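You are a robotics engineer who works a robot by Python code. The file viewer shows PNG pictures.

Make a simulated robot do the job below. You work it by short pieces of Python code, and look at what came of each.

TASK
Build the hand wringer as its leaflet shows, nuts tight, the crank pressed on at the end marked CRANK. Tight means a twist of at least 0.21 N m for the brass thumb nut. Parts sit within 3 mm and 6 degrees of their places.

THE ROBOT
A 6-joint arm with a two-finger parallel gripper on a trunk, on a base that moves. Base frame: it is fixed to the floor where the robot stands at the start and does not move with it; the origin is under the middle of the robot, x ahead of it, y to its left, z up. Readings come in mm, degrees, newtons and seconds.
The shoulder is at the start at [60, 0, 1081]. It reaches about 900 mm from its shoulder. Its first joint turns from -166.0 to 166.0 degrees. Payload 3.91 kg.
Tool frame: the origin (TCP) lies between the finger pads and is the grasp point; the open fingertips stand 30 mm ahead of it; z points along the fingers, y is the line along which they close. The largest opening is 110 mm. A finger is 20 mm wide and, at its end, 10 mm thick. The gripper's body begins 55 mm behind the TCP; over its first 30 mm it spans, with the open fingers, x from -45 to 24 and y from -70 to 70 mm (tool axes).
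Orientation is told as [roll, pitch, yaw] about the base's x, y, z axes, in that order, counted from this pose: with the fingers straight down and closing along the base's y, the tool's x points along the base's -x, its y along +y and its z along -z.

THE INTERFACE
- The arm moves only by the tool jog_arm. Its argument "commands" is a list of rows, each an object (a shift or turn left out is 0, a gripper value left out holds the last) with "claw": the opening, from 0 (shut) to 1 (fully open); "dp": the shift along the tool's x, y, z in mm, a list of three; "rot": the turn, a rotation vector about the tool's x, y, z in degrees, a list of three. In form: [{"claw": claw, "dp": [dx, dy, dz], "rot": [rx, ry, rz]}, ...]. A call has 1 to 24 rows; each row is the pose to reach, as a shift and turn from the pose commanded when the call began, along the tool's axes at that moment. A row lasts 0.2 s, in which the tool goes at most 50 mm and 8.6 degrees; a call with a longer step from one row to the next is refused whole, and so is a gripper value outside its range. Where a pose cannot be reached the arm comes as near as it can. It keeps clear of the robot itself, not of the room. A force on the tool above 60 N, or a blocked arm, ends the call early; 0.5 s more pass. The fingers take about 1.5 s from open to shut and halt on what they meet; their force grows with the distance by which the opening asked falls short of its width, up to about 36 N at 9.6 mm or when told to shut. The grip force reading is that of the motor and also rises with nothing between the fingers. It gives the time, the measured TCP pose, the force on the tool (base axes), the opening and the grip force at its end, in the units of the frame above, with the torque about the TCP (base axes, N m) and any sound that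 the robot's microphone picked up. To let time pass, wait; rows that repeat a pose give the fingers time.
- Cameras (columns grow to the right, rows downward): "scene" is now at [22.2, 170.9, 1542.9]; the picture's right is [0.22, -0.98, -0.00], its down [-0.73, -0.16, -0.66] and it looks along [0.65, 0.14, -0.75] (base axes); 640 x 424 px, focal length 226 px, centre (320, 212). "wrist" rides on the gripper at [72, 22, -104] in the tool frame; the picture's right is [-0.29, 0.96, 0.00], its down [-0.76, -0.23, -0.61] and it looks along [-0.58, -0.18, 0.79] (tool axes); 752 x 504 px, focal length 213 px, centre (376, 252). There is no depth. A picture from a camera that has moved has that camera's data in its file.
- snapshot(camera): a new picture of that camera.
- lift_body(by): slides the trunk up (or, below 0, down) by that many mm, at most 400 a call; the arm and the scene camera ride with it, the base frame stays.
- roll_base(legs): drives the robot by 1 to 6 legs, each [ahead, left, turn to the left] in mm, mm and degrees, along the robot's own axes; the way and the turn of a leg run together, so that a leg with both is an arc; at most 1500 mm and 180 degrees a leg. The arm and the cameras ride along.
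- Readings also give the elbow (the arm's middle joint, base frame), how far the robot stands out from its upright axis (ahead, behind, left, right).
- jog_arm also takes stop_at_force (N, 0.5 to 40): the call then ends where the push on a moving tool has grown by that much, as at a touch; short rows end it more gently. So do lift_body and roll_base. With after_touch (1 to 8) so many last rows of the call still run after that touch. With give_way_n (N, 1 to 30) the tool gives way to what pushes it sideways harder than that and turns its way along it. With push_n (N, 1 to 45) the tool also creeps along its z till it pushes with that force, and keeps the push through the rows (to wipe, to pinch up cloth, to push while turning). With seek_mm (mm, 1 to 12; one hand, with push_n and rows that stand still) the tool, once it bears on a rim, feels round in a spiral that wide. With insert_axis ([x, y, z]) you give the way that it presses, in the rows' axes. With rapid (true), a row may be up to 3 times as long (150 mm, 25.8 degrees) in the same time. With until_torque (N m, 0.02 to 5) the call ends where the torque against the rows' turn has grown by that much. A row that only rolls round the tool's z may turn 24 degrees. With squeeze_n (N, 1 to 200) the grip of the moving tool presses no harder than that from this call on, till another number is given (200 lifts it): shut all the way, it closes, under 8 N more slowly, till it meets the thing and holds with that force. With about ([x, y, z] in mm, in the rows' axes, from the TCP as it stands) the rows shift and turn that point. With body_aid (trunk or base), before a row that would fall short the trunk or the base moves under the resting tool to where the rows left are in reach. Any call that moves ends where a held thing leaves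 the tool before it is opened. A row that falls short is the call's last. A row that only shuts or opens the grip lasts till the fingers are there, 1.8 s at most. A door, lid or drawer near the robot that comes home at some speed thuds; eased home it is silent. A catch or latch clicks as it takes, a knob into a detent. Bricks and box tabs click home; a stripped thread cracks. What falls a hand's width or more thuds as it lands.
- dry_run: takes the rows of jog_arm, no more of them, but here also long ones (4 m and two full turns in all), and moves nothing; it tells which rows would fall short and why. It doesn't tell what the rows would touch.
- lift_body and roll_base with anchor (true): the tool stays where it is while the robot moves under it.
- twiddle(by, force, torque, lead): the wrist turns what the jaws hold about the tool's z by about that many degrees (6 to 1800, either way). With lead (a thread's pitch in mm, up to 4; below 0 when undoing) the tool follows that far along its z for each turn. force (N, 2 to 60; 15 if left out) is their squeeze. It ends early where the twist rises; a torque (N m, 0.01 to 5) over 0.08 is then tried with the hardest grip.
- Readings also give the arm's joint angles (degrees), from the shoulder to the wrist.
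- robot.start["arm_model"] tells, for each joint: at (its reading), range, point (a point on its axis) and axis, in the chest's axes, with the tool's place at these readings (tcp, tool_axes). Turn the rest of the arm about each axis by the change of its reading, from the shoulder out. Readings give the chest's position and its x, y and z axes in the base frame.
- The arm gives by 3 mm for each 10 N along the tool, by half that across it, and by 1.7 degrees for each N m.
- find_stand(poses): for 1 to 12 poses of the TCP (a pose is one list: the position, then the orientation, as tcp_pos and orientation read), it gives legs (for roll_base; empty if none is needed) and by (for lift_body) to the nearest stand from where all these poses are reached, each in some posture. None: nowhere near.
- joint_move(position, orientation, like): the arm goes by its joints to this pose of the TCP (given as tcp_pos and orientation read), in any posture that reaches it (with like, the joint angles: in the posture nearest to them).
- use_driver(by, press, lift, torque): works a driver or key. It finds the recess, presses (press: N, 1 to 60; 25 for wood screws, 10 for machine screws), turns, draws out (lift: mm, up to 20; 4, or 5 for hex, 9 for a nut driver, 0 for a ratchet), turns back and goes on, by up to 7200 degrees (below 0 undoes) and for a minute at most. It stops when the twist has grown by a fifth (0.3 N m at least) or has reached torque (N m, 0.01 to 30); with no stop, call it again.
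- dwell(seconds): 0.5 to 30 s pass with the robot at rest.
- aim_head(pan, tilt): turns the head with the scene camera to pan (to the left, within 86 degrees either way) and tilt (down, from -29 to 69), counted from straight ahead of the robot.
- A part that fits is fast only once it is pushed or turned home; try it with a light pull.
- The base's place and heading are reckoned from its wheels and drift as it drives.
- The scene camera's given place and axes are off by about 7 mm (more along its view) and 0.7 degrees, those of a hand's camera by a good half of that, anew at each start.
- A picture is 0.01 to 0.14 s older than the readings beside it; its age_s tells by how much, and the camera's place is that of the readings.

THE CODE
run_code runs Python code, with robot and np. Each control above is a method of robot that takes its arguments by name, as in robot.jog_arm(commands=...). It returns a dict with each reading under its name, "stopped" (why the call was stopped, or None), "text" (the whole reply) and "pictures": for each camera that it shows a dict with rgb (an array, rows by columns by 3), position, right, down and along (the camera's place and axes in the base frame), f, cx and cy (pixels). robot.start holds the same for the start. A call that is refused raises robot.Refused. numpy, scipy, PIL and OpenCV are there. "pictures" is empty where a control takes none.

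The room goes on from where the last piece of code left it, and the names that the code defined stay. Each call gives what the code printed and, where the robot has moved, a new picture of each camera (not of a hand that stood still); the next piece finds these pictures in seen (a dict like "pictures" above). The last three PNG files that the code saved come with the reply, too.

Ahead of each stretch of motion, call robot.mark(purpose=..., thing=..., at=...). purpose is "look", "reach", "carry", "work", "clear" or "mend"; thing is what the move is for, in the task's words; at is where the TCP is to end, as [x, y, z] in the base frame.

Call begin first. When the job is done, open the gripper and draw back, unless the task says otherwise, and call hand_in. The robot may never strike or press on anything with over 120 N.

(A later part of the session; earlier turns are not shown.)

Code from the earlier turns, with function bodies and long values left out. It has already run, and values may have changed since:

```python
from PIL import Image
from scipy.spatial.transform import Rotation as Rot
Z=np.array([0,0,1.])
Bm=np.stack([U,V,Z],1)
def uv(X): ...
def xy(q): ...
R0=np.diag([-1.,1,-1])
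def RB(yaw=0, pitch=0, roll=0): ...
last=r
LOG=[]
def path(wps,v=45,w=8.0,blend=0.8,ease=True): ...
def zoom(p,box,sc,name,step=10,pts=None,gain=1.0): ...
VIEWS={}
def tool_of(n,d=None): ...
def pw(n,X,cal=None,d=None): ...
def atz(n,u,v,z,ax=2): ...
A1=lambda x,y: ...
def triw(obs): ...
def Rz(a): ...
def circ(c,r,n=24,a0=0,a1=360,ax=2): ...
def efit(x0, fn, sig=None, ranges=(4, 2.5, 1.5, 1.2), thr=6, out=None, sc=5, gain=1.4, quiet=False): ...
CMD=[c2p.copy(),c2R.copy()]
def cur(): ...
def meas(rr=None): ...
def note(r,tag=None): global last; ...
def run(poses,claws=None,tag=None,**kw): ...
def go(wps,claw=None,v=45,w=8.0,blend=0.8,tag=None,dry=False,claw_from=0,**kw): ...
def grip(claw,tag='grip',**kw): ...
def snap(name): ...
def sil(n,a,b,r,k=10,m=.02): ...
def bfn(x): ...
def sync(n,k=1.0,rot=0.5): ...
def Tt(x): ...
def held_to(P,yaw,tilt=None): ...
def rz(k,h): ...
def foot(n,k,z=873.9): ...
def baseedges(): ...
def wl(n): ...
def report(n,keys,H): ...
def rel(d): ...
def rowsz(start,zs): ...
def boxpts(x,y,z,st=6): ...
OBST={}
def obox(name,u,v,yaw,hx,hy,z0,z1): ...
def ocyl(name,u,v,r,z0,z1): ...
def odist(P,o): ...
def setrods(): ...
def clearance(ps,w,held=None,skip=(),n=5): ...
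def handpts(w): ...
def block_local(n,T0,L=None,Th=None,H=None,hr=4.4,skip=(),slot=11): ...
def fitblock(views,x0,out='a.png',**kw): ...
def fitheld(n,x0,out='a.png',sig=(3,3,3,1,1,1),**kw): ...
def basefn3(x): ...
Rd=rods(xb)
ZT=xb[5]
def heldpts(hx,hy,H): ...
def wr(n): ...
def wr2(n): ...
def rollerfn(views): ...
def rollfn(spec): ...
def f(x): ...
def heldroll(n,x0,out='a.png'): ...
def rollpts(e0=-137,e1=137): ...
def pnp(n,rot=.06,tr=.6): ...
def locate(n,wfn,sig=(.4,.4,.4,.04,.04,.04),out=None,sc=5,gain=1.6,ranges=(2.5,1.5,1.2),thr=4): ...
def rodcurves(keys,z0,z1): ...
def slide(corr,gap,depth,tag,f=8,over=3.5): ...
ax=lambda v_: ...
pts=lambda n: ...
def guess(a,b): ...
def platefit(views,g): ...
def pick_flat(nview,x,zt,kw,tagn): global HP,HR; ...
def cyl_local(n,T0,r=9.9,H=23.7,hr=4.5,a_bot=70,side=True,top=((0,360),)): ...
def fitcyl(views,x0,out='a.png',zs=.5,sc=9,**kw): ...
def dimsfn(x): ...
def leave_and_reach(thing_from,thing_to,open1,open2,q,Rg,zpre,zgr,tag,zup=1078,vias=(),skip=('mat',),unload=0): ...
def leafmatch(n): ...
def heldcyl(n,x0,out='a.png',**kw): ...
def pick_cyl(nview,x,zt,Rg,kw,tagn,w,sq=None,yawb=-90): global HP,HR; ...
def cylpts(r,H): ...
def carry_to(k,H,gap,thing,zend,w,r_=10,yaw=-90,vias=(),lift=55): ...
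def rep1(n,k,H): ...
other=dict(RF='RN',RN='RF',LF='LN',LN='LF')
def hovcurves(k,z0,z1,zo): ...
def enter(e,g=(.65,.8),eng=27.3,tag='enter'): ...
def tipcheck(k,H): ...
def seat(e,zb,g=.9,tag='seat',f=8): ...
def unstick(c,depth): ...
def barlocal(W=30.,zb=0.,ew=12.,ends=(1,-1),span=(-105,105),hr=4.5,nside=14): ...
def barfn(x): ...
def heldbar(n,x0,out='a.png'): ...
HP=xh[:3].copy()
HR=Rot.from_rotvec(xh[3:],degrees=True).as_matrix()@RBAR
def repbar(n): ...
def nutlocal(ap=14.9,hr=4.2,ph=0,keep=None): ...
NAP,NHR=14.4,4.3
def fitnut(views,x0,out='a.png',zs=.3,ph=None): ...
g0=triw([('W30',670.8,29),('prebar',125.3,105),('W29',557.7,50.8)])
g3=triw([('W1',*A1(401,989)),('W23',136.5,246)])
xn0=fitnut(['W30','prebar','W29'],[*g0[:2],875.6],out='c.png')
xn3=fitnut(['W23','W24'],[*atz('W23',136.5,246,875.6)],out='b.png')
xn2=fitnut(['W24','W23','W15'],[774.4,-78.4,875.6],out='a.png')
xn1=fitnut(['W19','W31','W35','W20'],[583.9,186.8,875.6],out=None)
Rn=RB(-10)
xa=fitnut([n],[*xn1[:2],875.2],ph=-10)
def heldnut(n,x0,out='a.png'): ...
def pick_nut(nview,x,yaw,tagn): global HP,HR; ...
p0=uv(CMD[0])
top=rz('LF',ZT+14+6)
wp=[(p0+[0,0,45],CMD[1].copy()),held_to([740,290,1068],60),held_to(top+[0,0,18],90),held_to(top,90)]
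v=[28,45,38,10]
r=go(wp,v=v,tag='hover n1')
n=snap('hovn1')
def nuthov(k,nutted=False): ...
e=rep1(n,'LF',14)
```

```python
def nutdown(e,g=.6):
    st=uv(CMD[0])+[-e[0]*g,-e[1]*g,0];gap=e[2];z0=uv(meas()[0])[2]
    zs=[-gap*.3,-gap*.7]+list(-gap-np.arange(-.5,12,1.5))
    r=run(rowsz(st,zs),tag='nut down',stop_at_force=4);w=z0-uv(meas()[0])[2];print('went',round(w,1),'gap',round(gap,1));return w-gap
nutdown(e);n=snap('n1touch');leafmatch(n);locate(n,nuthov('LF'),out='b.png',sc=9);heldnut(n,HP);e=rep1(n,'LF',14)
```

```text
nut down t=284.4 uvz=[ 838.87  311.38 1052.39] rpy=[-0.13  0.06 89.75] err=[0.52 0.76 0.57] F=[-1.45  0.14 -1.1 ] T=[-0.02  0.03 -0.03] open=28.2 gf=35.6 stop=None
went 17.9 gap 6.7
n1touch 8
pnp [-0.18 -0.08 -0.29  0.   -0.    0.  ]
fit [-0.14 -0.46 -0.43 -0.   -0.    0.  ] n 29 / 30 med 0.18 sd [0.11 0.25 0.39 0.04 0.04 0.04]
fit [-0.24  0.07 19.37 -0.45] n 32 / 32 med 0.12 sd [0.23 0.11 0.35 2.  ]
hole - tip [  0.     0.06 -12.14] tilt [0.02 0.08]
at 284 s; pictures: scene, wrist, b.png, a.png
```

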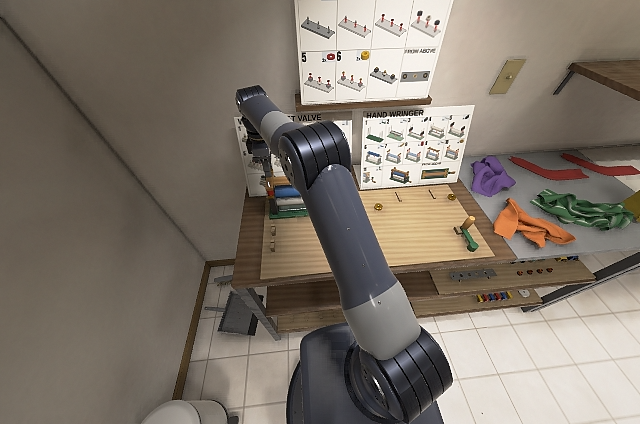

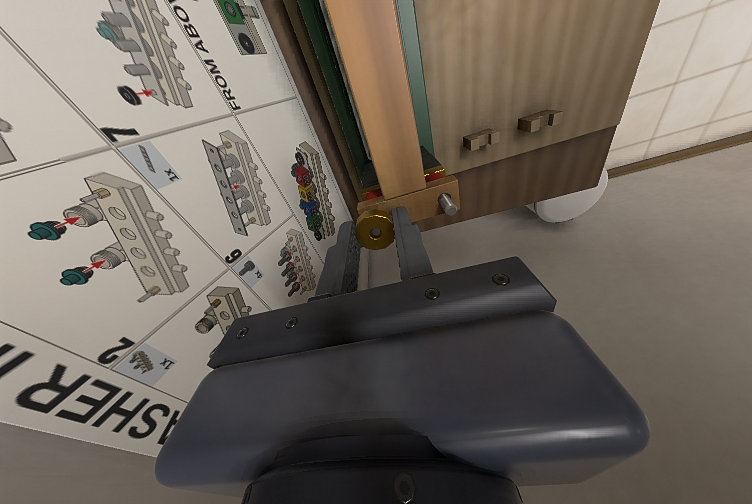

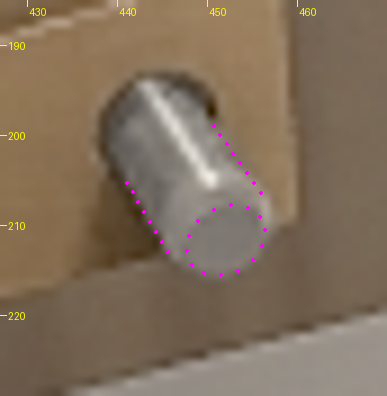

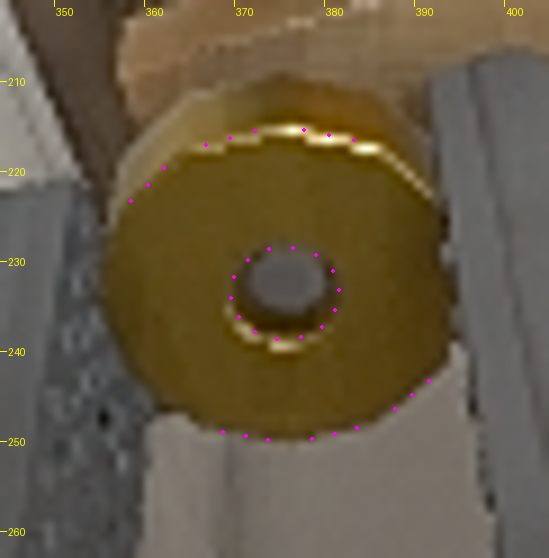

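```python
st=uv(CMD[0])+[-.15,0,0];z0=uv(meas()[0])[2]
r=run(rowsz(st,list(-np.arange(1,10.1,1.0))),tag='nut down',stop_at_force=4);print(z0-uv(meas()[0])[2])
n=snap('n1touch2');leafmatch(n);locate(n,nuthov('LF'),out='b.png',sc=9);heldnut(n,HP);e=rep1(n,'LF',14)
```

```text
nut down t=285.9 uvz=[ 838.1   310.91 1049.93] rpy=[-0.14  0.08 89.69] err=[-0.09  0.29  8.11] F=[-0.94 -0.49  0.7 ] T=[ 0.01 -0.02 -0.02] open=28.2 gf=35.7 stop=stopped in row 5: the force on the tool changed by as much as was asked; the commanded pose now lies on the row's line, as far along as the tool got
    ["stopped in row 5: the force on the tool changed by as much as was asked; the commanded pose now lies on the row's line, as far along as the tool got"]
2.458725914160823
n1touch2 8
pnp [ 0.39  0.27  0.46  0.03 -0.01 -0.  ]
fit [ 0.43 -0.05  0.25  0.02 -0.01  0.  ] n 28 / 30 med 0.07 sd [0.11 0.26 0.41 0.04 0.04 0.04]
fit [-0.02  0.18 19.22  0.56] n 25 / 32 med 0.11 sd [0.25 0.12 0.4  1.98]
hole - tip [ -0.3    0.11 -13.94] tilt [-0.04  0.08]
at 286 s; pictures: scene, wrist, b.png, a.png
```

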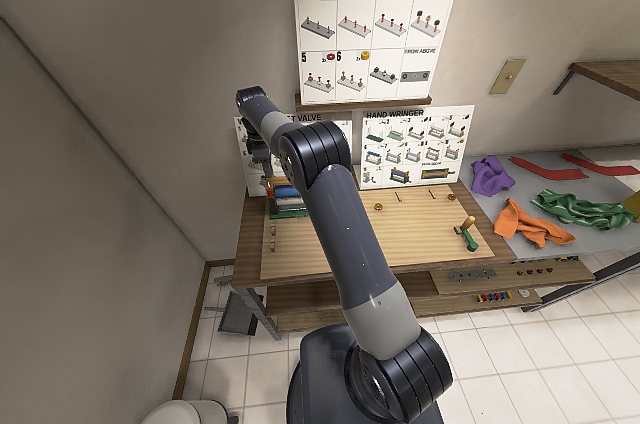

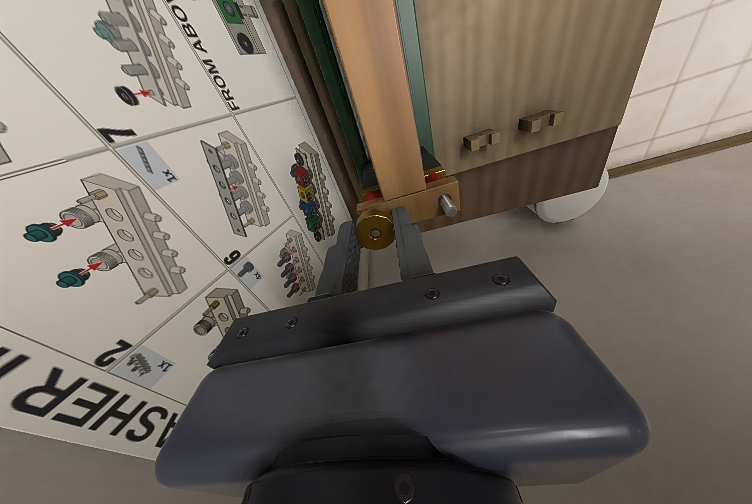

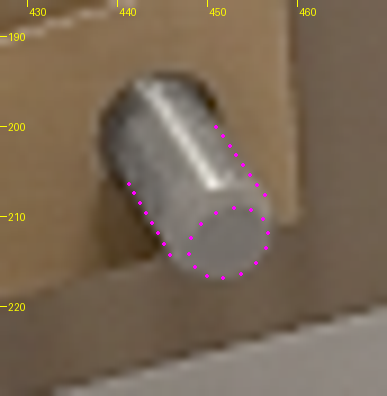

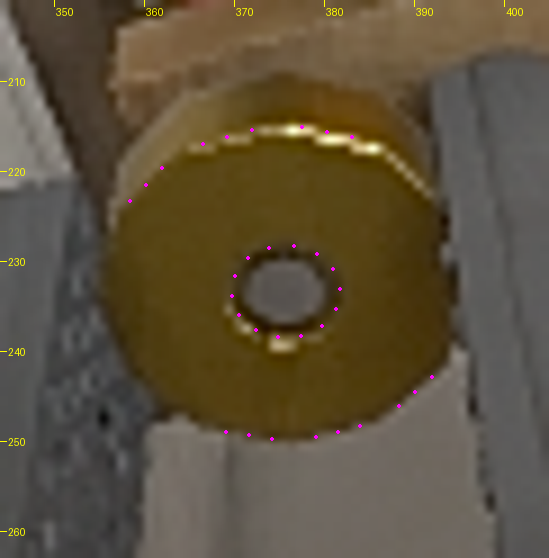

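```python
robot.mark(purpose='work',thing='first brass thumb nut',at=list(xy([838.3,310.9,1046])))
r=robot.twiddle(by=1500,force=15,torque=0.3,lead=1.25);note(r,'twiddle');print(r['text']);CMD[:]=list(meas(r))
```

```text
twiddle t=345.1 uvz=[ 838.48  310.48 1046.5 ] rpy=[   0.02   -0.58 -120.25] err=[ 0.37 -0.43 -3.43] F=[0.56 0.32 0.1 ] T=[-0.02 -0.    0.03] open=44.7 gf=0.0 stop=None
    ['mean force: [-0.03, 0.12, -0.03]', 'fingers rolled: 1110.0', 'strokes: 7']
time_s: 345.1
tcp_pos: [666.4, 595.9, 1047.0]
orientation: [0.1, -0.5, -98.8]
force: [0.4, 0.5, 0.1]
mean force: [-0.03, 0.12, -0.03]
wrist_torque: [-0.02, -0.01, 0.03]
opening: 44.7
grasp_force: 0.0
joint angles: [-23.4, 58.0, 0.0, 34.9, -0.3, 87.6, 143.8]
elbow: [430.4, 360.5, 1300.8]
trunk travel left (down, up): [-521.0, 69.0]
robot x, y, heading: [164.9, 133.2, 21.7]
stands out: [717.0, 296.0, 324.0, 296.0]
chest position: [168.7, 132.8, 1080.1]
chest axes: [[0.9293, 0.3694, -0.0012], [-0.3694, 0.9293, -0.0011], [0.0007, 0.0014, 1.0]]
head pan, tilt: [-6.0, 50.0]
fingers rolled: 1110.0
strokes: 7
at 345 s; pictures: scene, wrist
```

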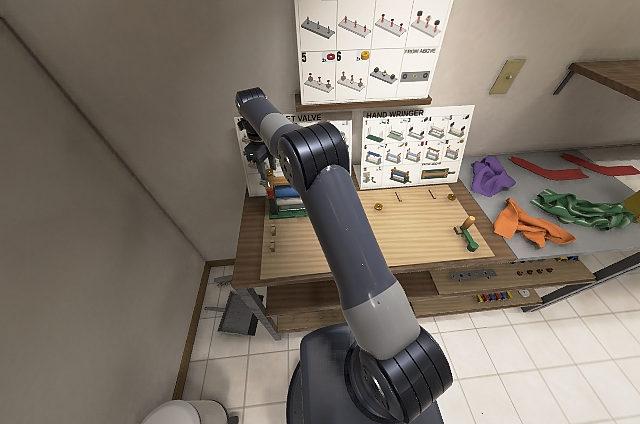

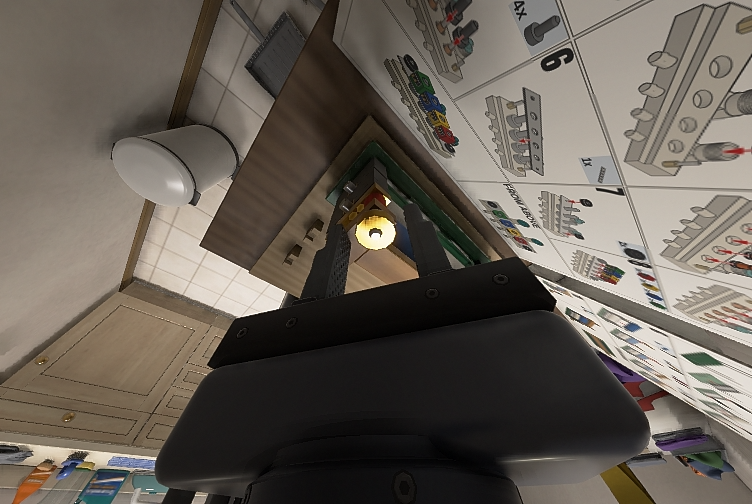

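```python
def nutcheck(k,tag):
    n=snap(tag);leafmatch(n);VIEWS[n]['d']=pnp(n);c=rz(k,0)
    f=lambda x:[(n,[circ(c+[x[0],x[1],x[2]],14.7,24)]+[circ(c+[x[0],x[1],ZT],2.9,14)])]
    x=efit([0,0,1027],f,sig=[1,1,5],out='a.png',sc=12,ranges=(3,2,1.3));print('tool',tool_of(n)[0]);return x
nutcheck('LF','n1chk');print(pw('n1chk',rz('LN',ZT)))
```

```text
n1chk 9
fit [  -0.5     0.31 1026.29] n 36 / 38 med 0.3 sd [0.1  0.11 0.25]
tool [ 838.17  311.79 1046.55]
[331.33 277.43]
at 345 s; pictures: a.png
```

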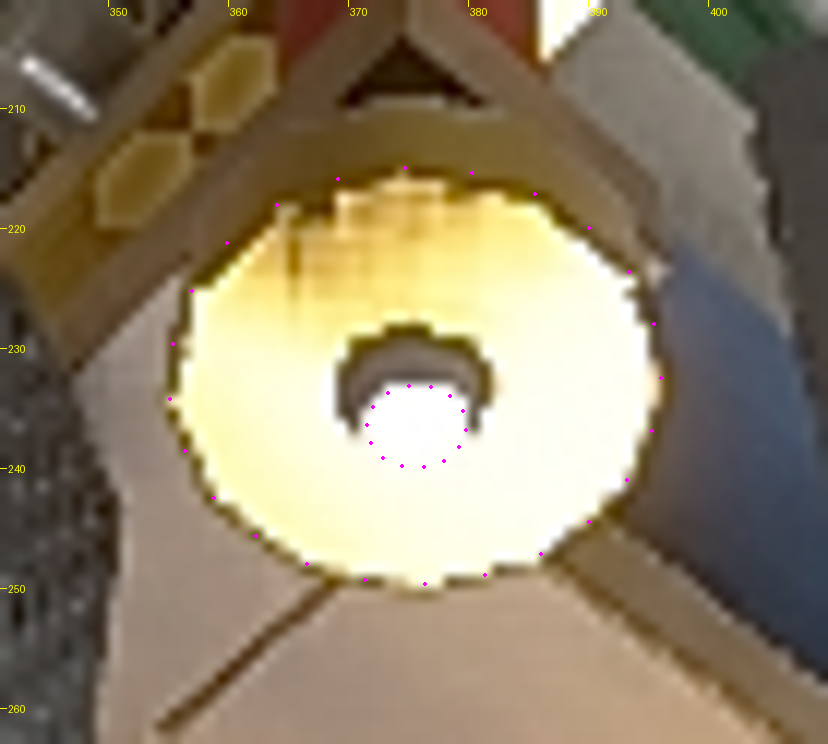

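```python
r=robot.twiddle(by=500,force=15,torque=0.3,lead=1.25);note(r,'twiddle');CMD[:]=list(meas(r));print(r['joint angles'])
```

```text
twiddle t=388.7 uvz=[ 838.46  310.99 1042.06] rpy=[ -0.59  -0.35 -51.54] err=[-0.02  0.51 -4.44] F=[ 0.3  -0.33  0.4 ] T=[-0.01  0.01  0.  ] open=44.2 gf=0.1 stop=the twist at the wrist rose to the torque asked for
    ['mean force: [0.02, 0.03, -0.05]', 'fingers rolled: 467.0', 'strokes: 5', 'stopped: the twist at the wrist rose to the torque asked for']
[-23.4, 58.1, 0.0, 35.2, -0.5, 87.1, 75.1]
at 389 s; pictures: scene, wrist
```

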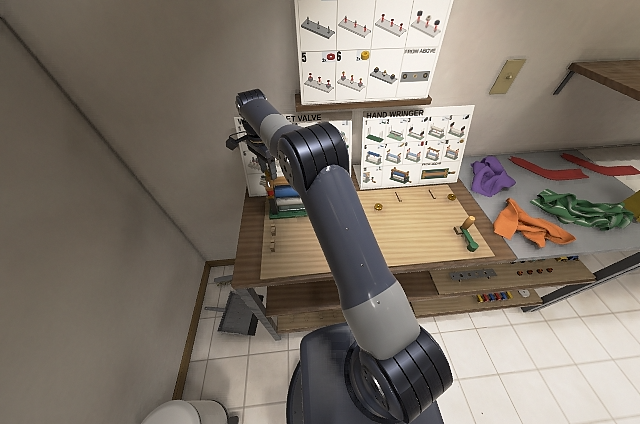

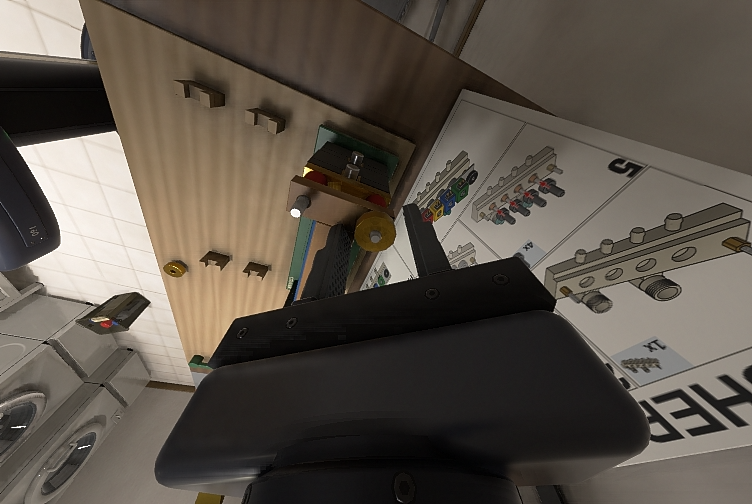

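```python
nutcheck('LF','n1chk2');n='n1chk2'
zoom(VIEWS[n],(280,160,440,270),9,'b.png',gain=1.9,pts=np.vstack([pw(n,circ(rz('LN',ZT),2.9,12)),pw(n,circ(rz('LN',1012.4),5,12))]));
```

```text
n1chk2 0
fit [  -0.54   -0.07 1025.55] n 37 / 38 med 0.09 sd [0.07 0.09 0.2 ]
tool [ 837.94  311.12 1042.3 ]
at 389 s; pictures: a.png, b.png
```

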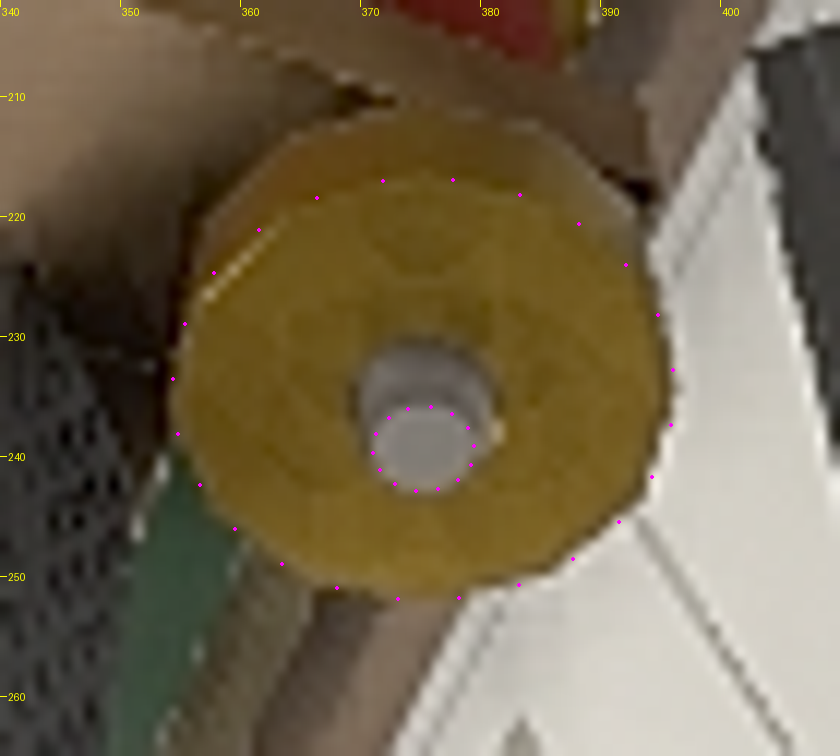

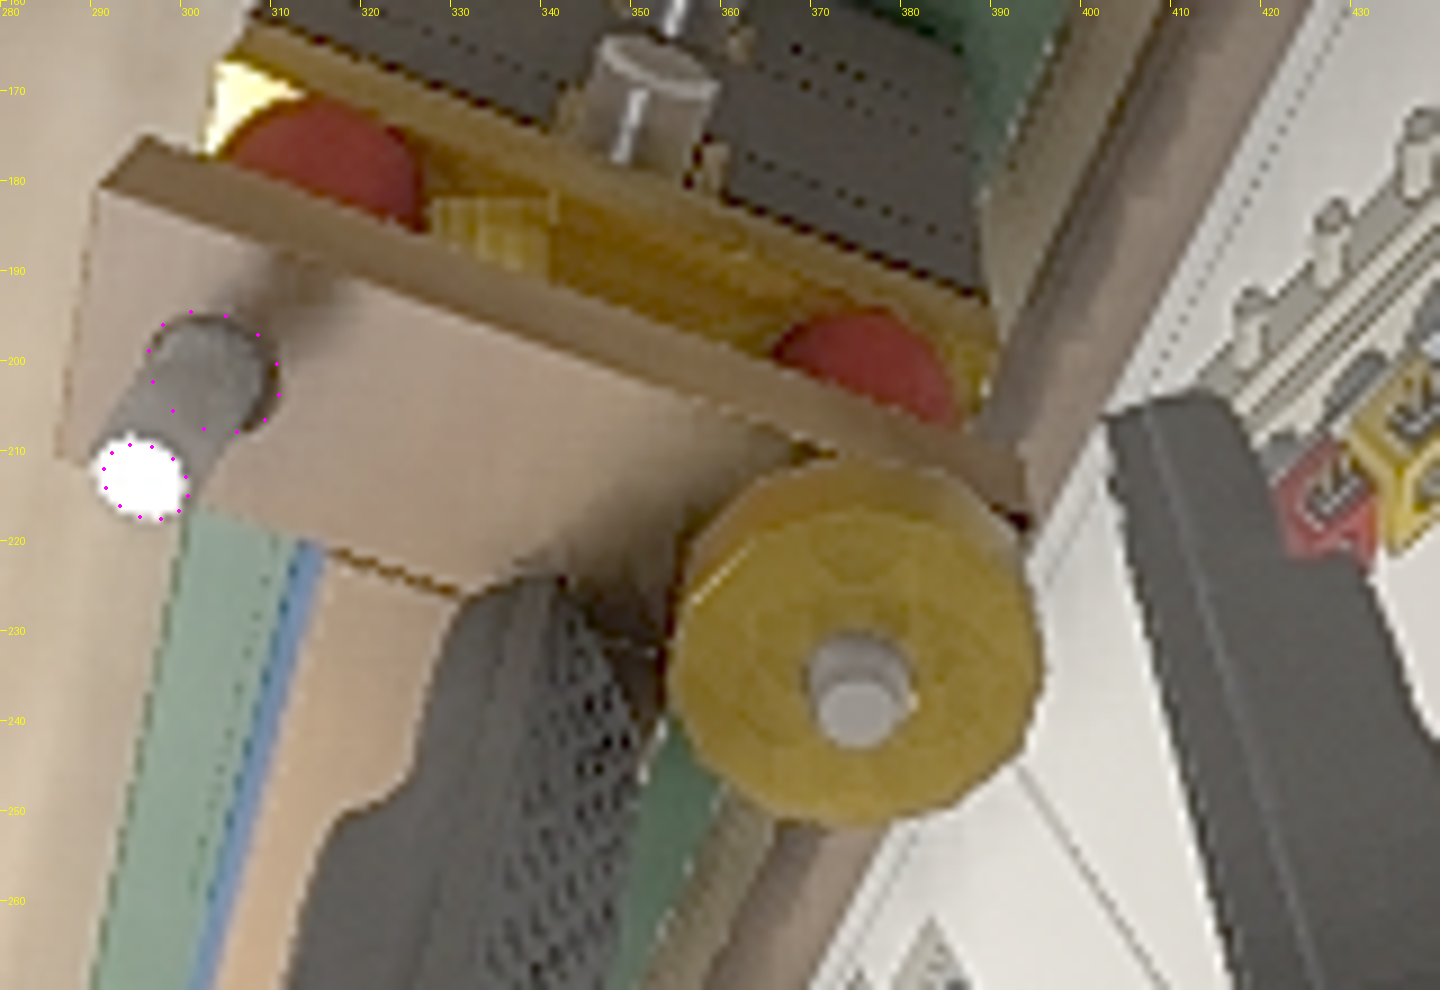

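```python
def turn_rows(angles,dz=0.,c=None):
    p,R=cur();return [(p+np.array([0,0,dz*a/360.]),R@Rz(a)) for a in angles]
yaw=Rot.from_matrix(Bm.T@CMD[1]@R0).as_euler('xyz',degrees=True)[2]
p=uv(CMD[0])+[0,0,3.2]
r=run([(xy(p),RB(yaw))],[0],'grip',squeeze_n=200)
if r['opening']>31: r=grip(0)
T0=last['wrist_torque'][2]
r=run(turn_rows(np.arange(1,25)*.75),tag='check',until_torque=0.25);print(r['wrist_torque'],T0,r['joint angles'])
```

```text
grip t=389.5 uvz=[ 838.98  309.55 1046.73] rpy=[  0.16   0.02 -51.46] err=[ 0.52 -1.44  1.47] F=[-0.32  0.02  1.  ] T=[ 0.09 -0.06 -0.01] open=28.3 gf=36.1 stop=None
check t=390.7 uvz=[ 838.81  309.99 1046.79] rpy=[ -0.19  -0.06 -52.6 ] err=[ 0.35 -1.    1.53] F=[-0.35 -1.15  0.1 ] T=[-0.02  0.03 -0.12] open=28.2 gf=35.5 stop=stopped in row 4: the torque grew by the amount asked; the commanded pose is now the measured one
    ['stopped in row 4: the torque grew by the amount asked; the commanded pose is now the measured one']
[-0.03, 0.02, -0.12] -0.01 [-23.3, 57.7, 0.0, 35.3, -0.1, 87.0, 76.1]
at 391 s; pictures: scene, wrist
```

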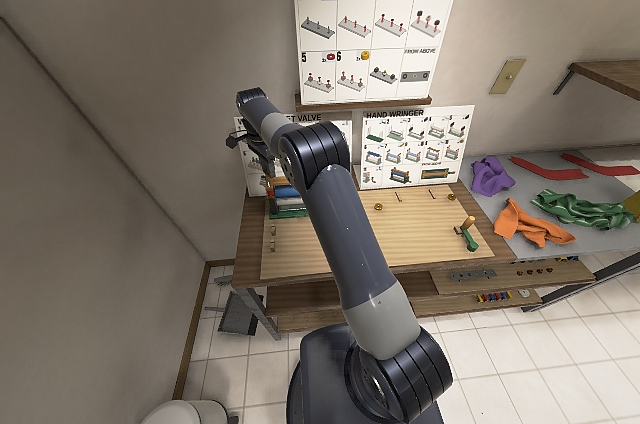

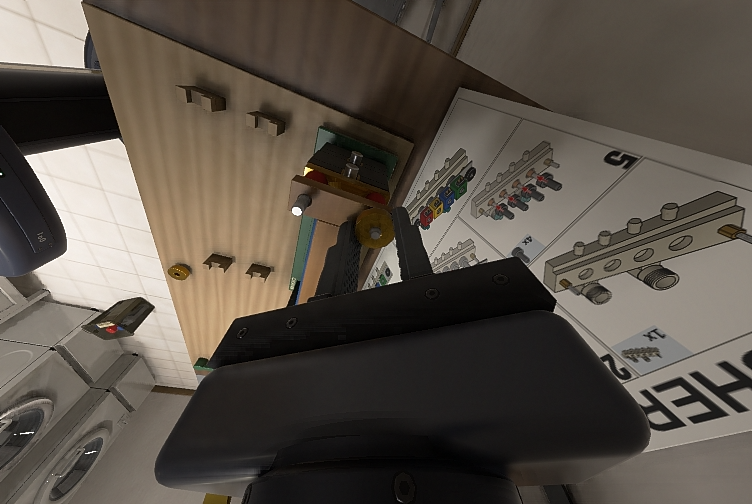

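```python
import inspect
for k,v in OBST.items(): print(k,v)
for t,r in LOG[-14:]:
    print(t,r['time_s'],uv(r['tcp_pos']),r['orientation'],r['joint angles'][-1],r['opening'],r['force'],r['wrist_torque'],r['stopped'])
print(HP,HR,xn0,xn2,xn3)
```

```text
rodRN ('c', np.float64(783.540794695712), np.float64(67.31242267773891), 4, 860, 1030)
rodRF ('c', np.float64(837.540556625004), np.float64(67.15207437005012), 4, 860, 1030)
rodLN ('c', np.float64(784.2645114222328), np.float64(311.0351753507371), 4, 860, 1030)
rodLF ('c', np.float64(838.2642733515248), np.float64(310.8748270430483), 4, 860, 1030)
leaflet ('p', array([906.5,   0. , 891.7]), array([-0.91,  0.  ,  0.42]))
mat ('p', array([  0. ,   0. , 861.5]), array([0., 0., 1.]))
base ('b', 811, 189.4, 0, 50, 145, 860, 887)
lowL ('b', 811.5, 311.3, 0, 38, 10, 870, 919)
crankh ('c', 635.5, -339.5, 12, 860, 941)
lowR ('b', 810.5, 67.2, 0, 38, 10, 870, 919.5)
white ('b', 810.9, 189.1, 0, 22, 110, 860, 935)
upL ('b', 811.3, 311, 0, 38, 10, 870, 976.5)
upR ('b', 810.5, 67.2, 0, 38, 10, 870, 976.5)
blue ('b', 810.9, 189.1, 0, 22, 110, 860, 980)
pin ('b', 810.4, 41, 0, 9, 16, 949, 967)
nut0 ('c', np.float64(568.2476483208411), np.float64(19.83508161602602), 15, 860, 875.5)
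nut3 ('c', np.float64(792.9803406221291), np.float64(-382.5901613916954), 15, 860, 875.5)
nut2 ('c', np.float64(774.4856416702582), np.float64(-78.52318345626662), 15, 860, 875.5)
strip1 ('b', 823, -176, 0, 25, 6, 860, 870)
strip2 ('b', 823, -316, 0, 25, 6, 860, 870)
hub ('c', 567.5, -338.4, 14, 860, 884)
sRF ('c', np.float64(837.540556625004), np.float64(67.15207437005012), 10, 976, 1000.5)
sRN ('c', np.float64(783.540794695712), np.float64(67.31242267773891), 10, 976, 1000.5)
sLF ('c', np.float64(838.2642733515248), np.float64(310.8748270430483), 10, 976, 1000.5)
sLN ('c', np.float64(784.2645114222328), np.float64(311.0351753507371), 10, 976, 1000.5)
bar ('b', 810.9, 189.1, 0, 16, 134, 1000, 1013)
barL ('b', 811.2, 311, 0, 38, 12, 1000, 1013)
barR ('b', 810.5, 67.2, 0, 38, 12, 1000, 1013)
cradles ('b', 672, 67, 0, 50, 8, 860, 890)
cradles2 ('b', 672, 318, 0, 50, 8, 860, 890)
grip 263.4 [696.9  -98.47 894.3 ] [0.3, 0.0, -70.0] 71.0 31.2 [1.4, -0.4, 1.7] [0.01, 0.08, 0.05] None
hover bar 267.6 [ 810.14  213.   1070.8 ] [0.3, -0.2, -68.7] 105.8 31.2 [0.0, -0.4, -1.0] [0.04, 0.02, 0.02] None
seat bar 270.6 [ 811.87  211.14 1034.4 ] [0.2, -0.1, -68.7] 105.5 31.2 [0.8, 0.1, 6.1] [0.13, 0.17, 0.0] None
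open 271.5 [ 811.89  210.92 1034.5 ] [0.2, -0.1, -68.7] 105.5 46.4 [0.8, -0.1, 0.2] [-0.01, 0.02, -0.02] None
pren1 275.5 [584.44 184.65 924.6 ] [-0.1, -0.2, 11.5] 31.5 47.8 [0.4, -0.3, -0.5] [0.01, -0.01, -0.02] None
in n1 276.7 [584.62 186.73 895.7 ] [-0.1, -0.1, 10.9] 32.3 47.8 [0.3, -0.1, 1.2] [-0.02, 0.03, 0.04] None
grip 277.4 [584.52 187.31 895.7 ] [-0.2, -0.1, 10.9] 32.5 28.2 [0.8, -0.2, 0.4] [0.01, 0.02, -0.02] None
hover n1 281.9 [ 838.67  310.53 1069.9 ] [-0.3, 0.0, 111.3] -66.3 28.2 [0.4, 0.8, -0.1] [-0.01, 0.0, 0.0] None
nut down 284.4 [ 838.66  311.61 1052.5 ] [0.0, 0.1, 111.2] -66.3 28.2 [-1.4, -0.4, -1.1] [-0.03, 0.02, -0.03] None
nut down 285.9 [ 837.85  311.18 1049.9 ] [-0.1, 0.1, 111.2] -66.2 28.2 [-0.7, -0.8, 0.7] [0.02, -0.01, -0.02] stopped in row 5: the force on the tool changed by as much as was asked; the commanded pose now lies on the row's line, as far along as the tool got
twiddle 345.1 [ 838.43  310.2  1047.  ] [0.1, -0.5, -98.8] 143.8 44.7 [0.4, 0.5, 0.1] [-0.02, -0.01, 0.03] None
twiddle 388.7 [ 837.92  311.37 1041.5 ] [-0.6, -0.3, -30.1] 75.1 44.2 [0.4, -0.2, 0.4] [-0.01, 0.01, 0.0] the twist at the wrist rose to the torque asked for
grip 389.5 [ 838.79  309.2  1046.8 ] [0.2, 0.1, -30.0] 74.8 28.3 [-0.3, -0.1, 1.0] [0.1, -0.02, -0.01] None
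check 390.7 [ 838.58  309.49 1046.8 ] [-0.3, 0.0, -31.1] 76.1 28.2 [0.1, -1.2, 0.1] [-0.03, 0.02, -0.12] stopped in row 4: the torque grew by the amount asked; the commanded pose is now the measured one
[-0.37  0.32 19.49] [[-1. -0. -0.]
 [ 0.  1. -0.]
 [ 0. -0. -1.]] [568.25  19.84 873.86   3.02] [774.49 -78.52 875.18  -7.99] [ 792.98 -382.59  873.54    8.57]
at 391 s; pictures: none, as the robot has not moved
```

```python
ocyl('nutLF',*Rd['LF'][:2],14.6,1012,1026)
n=leave_and_reach('brass thumb nut (left far rod)','brass thumb nut',44,48,xn0,RB(3),928,894.8,'pren0',zup=1085,vias=[([740,235,1085],RB(-35))])
xn0=fitnut([n],[xn0[0],xn0[1],875.2],ph=3)
print(xn0)
```

```text
clear [('nutLF', (7.2, 0.0)), ('rodLF', (11.8, 0.02)), ('bar', (13.2, 0.0)), ('barL', (13.2, 0.0))]
clear [('nutLF', (-6.6, 0.02)), ('barL', (4.7, 0.0)), ('bar', (4.8, 0.0))]
Traceback (most recent call last):
  File "code120", line 3, in <module>
    n=leave_and_reach('brass thumb nut (left far rod)','brass thumb nut',44,48,xn0,RB(3),928,894.8,'pren0',zup=1085,vias=[([740,235,1085],RB(-35))])
  File "code84", line 11, in leave_and_reach
    assert clearance(ps,open1,skip=skip,n=4)>2.5;assert clearance(ps[5:],open2,skip=tuple(skip)+('upR','upL','rodRN','rodRF','rodLN','rodLF','blue','sRN','sRF','sLN','sLF'),n=3)>2.5;assert go(wp,v=v,dry=True)
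                                                        ^^^^^^^^^^^^^^^^^^^^^^^^^^^^^^^^^^^^^^^^^^^^^^^^^^^^^^^^^^^^^^^^^^^^^^^^^^^^^^^^^^^^^^^^^^^^^^^^^^^^^^^^^^^^^^^^^^^^^^^^^^^^^
AssertionError
at 391 s; pictures: none, as the robot has not moved
```

```python
def clear_from(ps,k,w,**kw):
    old=[CMD[0].copy(),CMD[1].copy()];CMD[:]=[ps[k][0],ps[k][1]]
    try: return clearance(ps[k+1:],w,**kw)
    finally: CMD[:]=old
def leave_and_reach(thing_from,thing_to,open1,open2,q,Rg,zpre,zgr,tag,zup=1078,vias=(),skip=('mat',),opened=False):
    p0=uv(CMD[0]);R_=CMD[1].copy()
    tgt=lambda z:np.array([q[0],q[1],zgr])+(z-zgr)*Z
    wp=[([p0[0],p0[1],zup-8],R_)]+list(vias)+[(tgt(zpre+55),Rg),(tgt(zpre),Rg)]
    v=[30]+[48]*len(vias)+[45,28]
    ps=path(wp,v)
    assert clearance(ps,open1,skip=skip,n=4)>2.5;assert clear_from(ps,4,open2,skip=skip,n=3)>2.5;assert go(wp,v=v,dry=True)
    robot.mark(purpose='clear',thing=thing_from,at=list(xy([p0[0],p0[1],zup])))
    if not opened: r=grip(open1/110,'open')
    robot.mark(purpose='reach',thing=thing_to,at=list(xy(tgt(zgr))))
    r=go(wp,v=v,claw=open2/110,claw_from=5,tag=tag);n=snap(tag);leafmatch(n);VIEWS[n]['d']=pnp(n);return n
n=leave_and_reach('brass thumb nut (left far rod)','brass thumb nut',44,48,xn0,RB(3),928,894.8,'pren0',zup=1085,vias=[([700,190,1080],RB(-30))])
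xn0=fitnut([n],[xn0[0],xn0[1],875.2],ph=3)
print(xn0)
```

```text
clear [('nutLF', (7.2, 0.0)), ('rodLF', (11.7, 0.02)), ('bar', (13.2, 0.0)), ('barL', (13.2, 0.0))]
clear [('nut0', (24.2, 0.97)), ('cradles', (46.5, 0.97)), ('bar', (59.6, 0.0))]
14 every row is in reach
open t=391.2 uvz=[ 839.01  310.55 1046.07] rpy=[ -0.3   -0.09 -52.2 ] err=[ 0.2   0.55 -0.72] F=[-0.51  1.17  1.8 ] T=[ 0.    0.   -0.01] open=44.2 gf=0.0 stop=None
    ['mean force: [0.41, -0.09, 0.17]']
pren0 t=395.2 uvz=[570.45  20.77 926.98] rpy=[ 0.  -0.2  3.3] err=[ 2.2   0.93 -1.02] F=[-0.44 -1.12  0.6 ] T=[-0.01  0.02 -0.01] open=48.2 gf=0.0 stop=None
pren0 0
fit [570.18  19.79 875.63   2.35] n 50 / 50 med 0.08 sd [0.28 0.09 0.56 1.94]
[570.18  19.79 875.63   2.35]
at 395 s; pictures: scene, wrist, a.png
```

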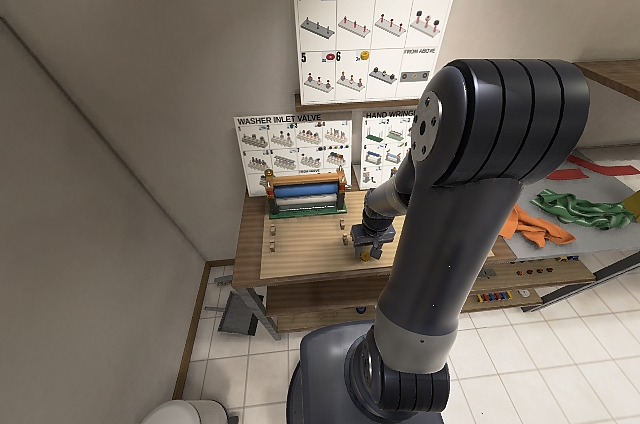

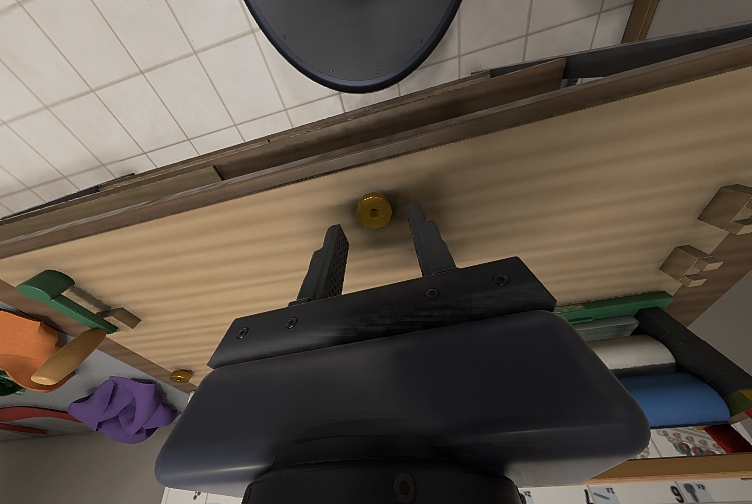

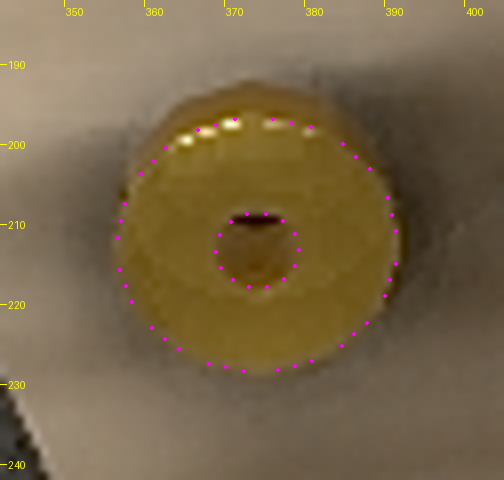

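```python
pick_nut('pren0',xn0,3,'n0');del OBST['nut0'];print(HP)
```

```text
in n0 t=396.4 uvz=[569.8   19.62 896.03] rpy=[ 0.02 -0.2   3.26] err=[-0.38 -0.17  1.23] F=[ 0.38 -1.22 -0.3 ] T=[ 0.02  0.   -0.01] open=48.2 gf=0.0 stop=None
grip t=397.3 uvz=[569.95  19.19 895.57] rpy=[ 0.07 -0.1   2.91] err=[-0.23 -0.6   0.77] F=[0.7  0.69 1.  ] T=[ 0.01 -0.    0.  ] open=28.3 gf=35.6 stop=None
    ['mean force: [-0.29, 0.65, 0.6]']
fit [-1.67 -0.12 21.72  0.81] n 32 / 32 med 0.18 sd [0.37 0.14 0.6  2.08]
alt [-0.43  0.77 19.59]
Traceback (most recent call last):
  File "code122", line 2, in <module>
    pick_nut('pren0',xn0,3,'n0');del OBST['nut0'];print(HP)
    ~~~~~~~~^^^^^^^^^^^^^^^^^^^^
  File "code109", line 15, in pick_nut
    assert abs(r['opening']-28.5)<2 and np.abs(HP-alt)[[0,2]].max()<2
           ^^^^^^^^^^^^^^^^^^^^^^^^^^^^^^^^^^^^^^^^^^^^^^^^^^^^^^^^^^
AssertionError
at 397 s; pictures: scene, wrist, a.png
```

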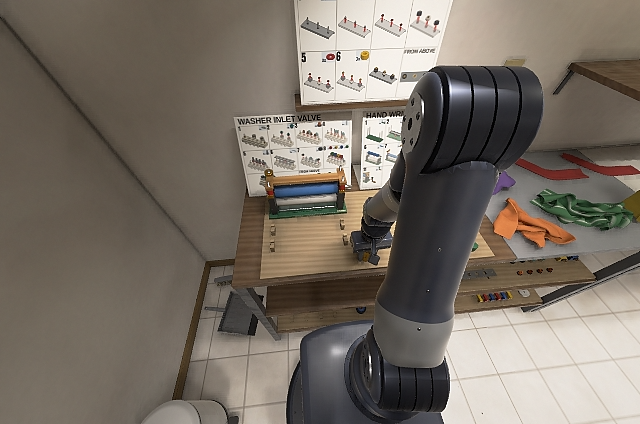

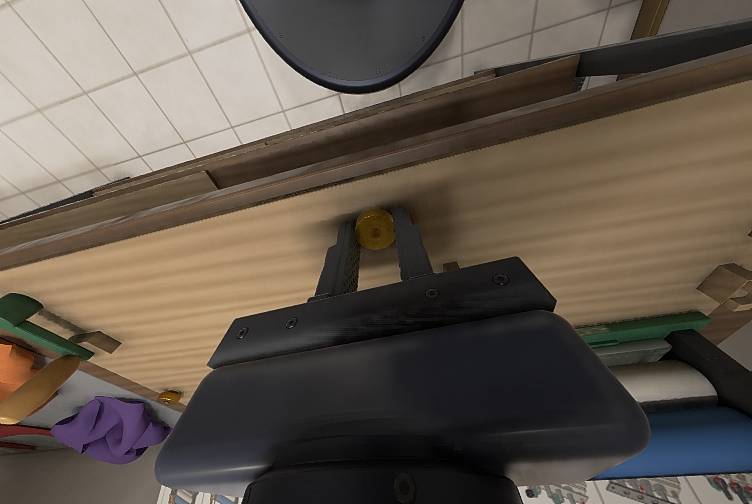

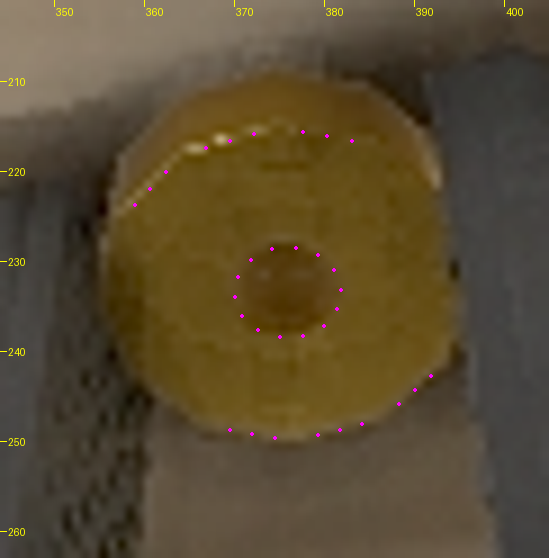

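```python
def heldnut(n,x0,out='a.png',zs=.03):
    fn=lambda x:[(n+'@T',[c@R0.T+x[:3] for i,c in enumerate(nutlocal(NAP,NHR,x[3])) if i in(0,1,2,6,7,8,12)])]
    return efit([*x0,0],fn,sig=[2,.3,zs,3],out=out,sc=9,ranges=(2,1.3,1.2))[:3]
HP=heldnut('n0g',[-.43,.2,19.7],out=None);print(HP);sync('n0g',.6,.3);del OBST['nut0']
def carry_nut(k,vias,yaw=90,tag='hov'):
    p0=uv(CMD[0]);R_=CMD[1].copy()
    wp=[(p0+[0,0,45],R_)]+[held_to(q,y) for q,y in vias]+[held_to(rz(k,ZT+20)+[0,0,18],yaw),held_to(rz(k,ZT+20),yaw)]
    v=[28]+[45]*len(vias)+[38,10]
    assert clearance(path(wp,v),28.3,cylpts(14.6,13.5),skip=('mat',))>3;assert go(wp,v=v,dry=True)
    robot.mark(purpose='carry',thing='brass thumb nut',at=list(xy(rz(k,1050))))
    go(wp,v=v,tag=tag);n=snap(tag);leafmatch(n);return n
n=carry_nut('LN',[([720,240,1066],62)],tag='hovn0')
NPH={'LF':-52.4}
def nuthov2(k):
    o=other[k]
    if o not in NPH: return nuthov(k)
    return lambda n:[circ(rz(o,ZT),2.9,14)]+[c+rz(o,1025.7) for c in nutlocal(NAP,NHR,NPH[o])[1:]]
d=locate(n,nuthov2('LN'),out='b.png',sc=9);print(d)
HP=heldnut(n,HP);e=rep1(n,'LN',14)
```

```text
fit [-0.25  0.02 19.7   0.41] n 31 / 32 med 0.2 sd [0.08 0.1  0.03 2.23]
[-0.25  0.02 19.7 ]
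clear [('rodLN', (12.7, 0.98)), ('nutLF', (20.8, 0.98)), ('bar', (24.0, 0.98)), ('barL', (24.0, 0.98)), ('rodLF', (27.8, 0.98))]
16 every row is in reach
hovn0 t=401.6 uvz=[ 784.39  310.31 1069.45] rpy=[ 0.07  0.1  89.89] err=[ 0.09 -0.47 -0.74] F=[-0.48 -0.13 -0.7 ] T=[ 0.02 -0.02  0.01] open=28.3 gf=35.8 stop=None
hovn0 8
pnp [ 0.07 -0.26  0.    0.01 -0.   -0.01]
fit [ 0.58 -0.21 -1.    0.01  0.   -0.01] n 45 / 50 med 0.17 sd [0.26 0.25 0.48 0.04 0.04 0.04]
[ 0.58 -0.21 -1.    0.01  0.   -0.01]
fit [ 1.63  0.23 19.7  -0.02] n 24 / 32 med 0.28 sd [0.1  0.12 0.03 2.36]
hole - tip [ 0.1  -2.7   4.34] tilt [0.08 0.17]
at 402 s; pictures: scene, wrist, b.png, a.png
```

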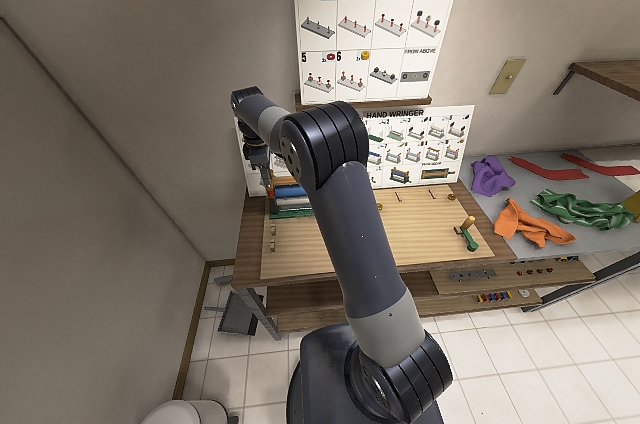

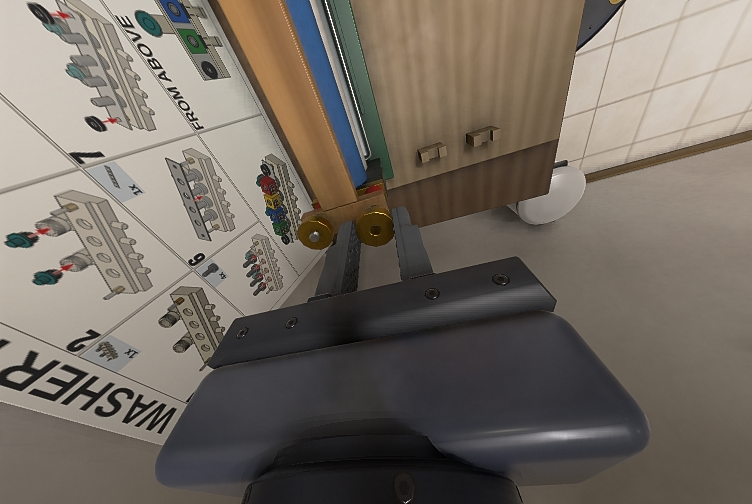

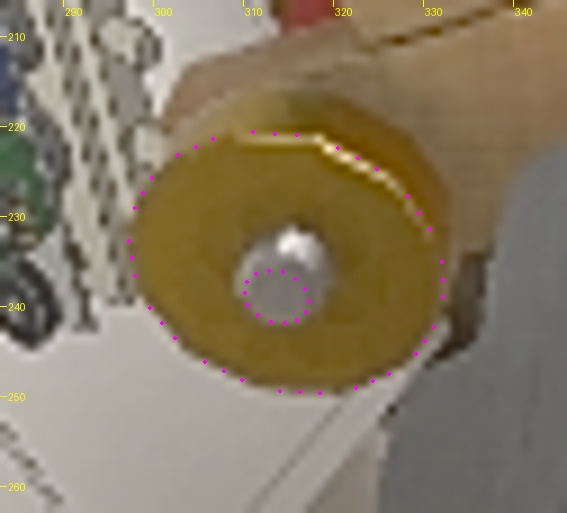

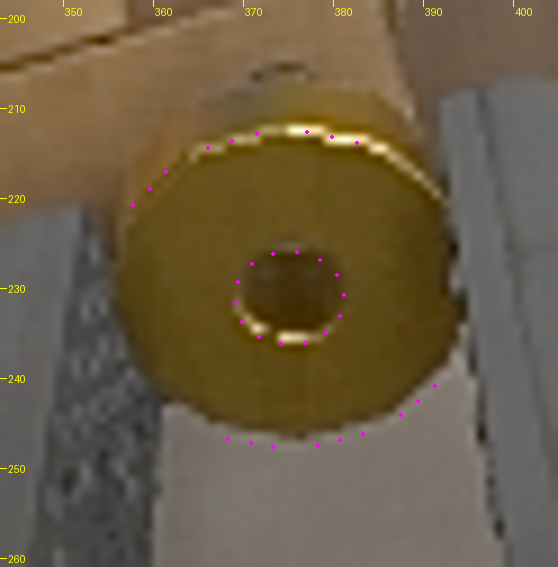

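```python
print([k for k in VIEWS][-10:])
ns=[k for k in VIEWS][-6:]
ns=[k for k in ns if not k.startswith('pre')]
ims=[zoom(VIEWS[k],(345,195,410,260),7,None,gain=1.5) for k in ns]
W_=Image.new('RGB',(ims[0].width*2,ims[0].height*((len(ims)+1)//2)))
for i,im in enumerate(ims): W_.paste(im,((i%2)*im.width,(i//2)*im.height))
W_.save('a.png');print(ns)
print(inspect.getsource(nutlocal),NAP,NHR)
```

```text
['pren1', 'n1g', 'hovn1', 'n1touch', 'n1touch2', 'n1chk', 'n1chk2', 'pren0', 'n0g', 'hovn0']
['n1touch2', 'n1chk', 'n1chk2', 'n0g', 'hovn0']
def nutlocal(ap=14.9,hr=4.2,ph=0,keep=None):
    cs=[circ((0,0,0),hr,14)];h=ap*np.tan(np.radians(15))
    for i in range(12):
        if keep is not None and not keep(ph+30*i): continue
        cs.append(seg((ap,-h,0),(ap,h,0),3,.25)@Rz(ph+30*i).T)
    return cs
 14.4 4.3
at 402 s; pictures: a.png
```

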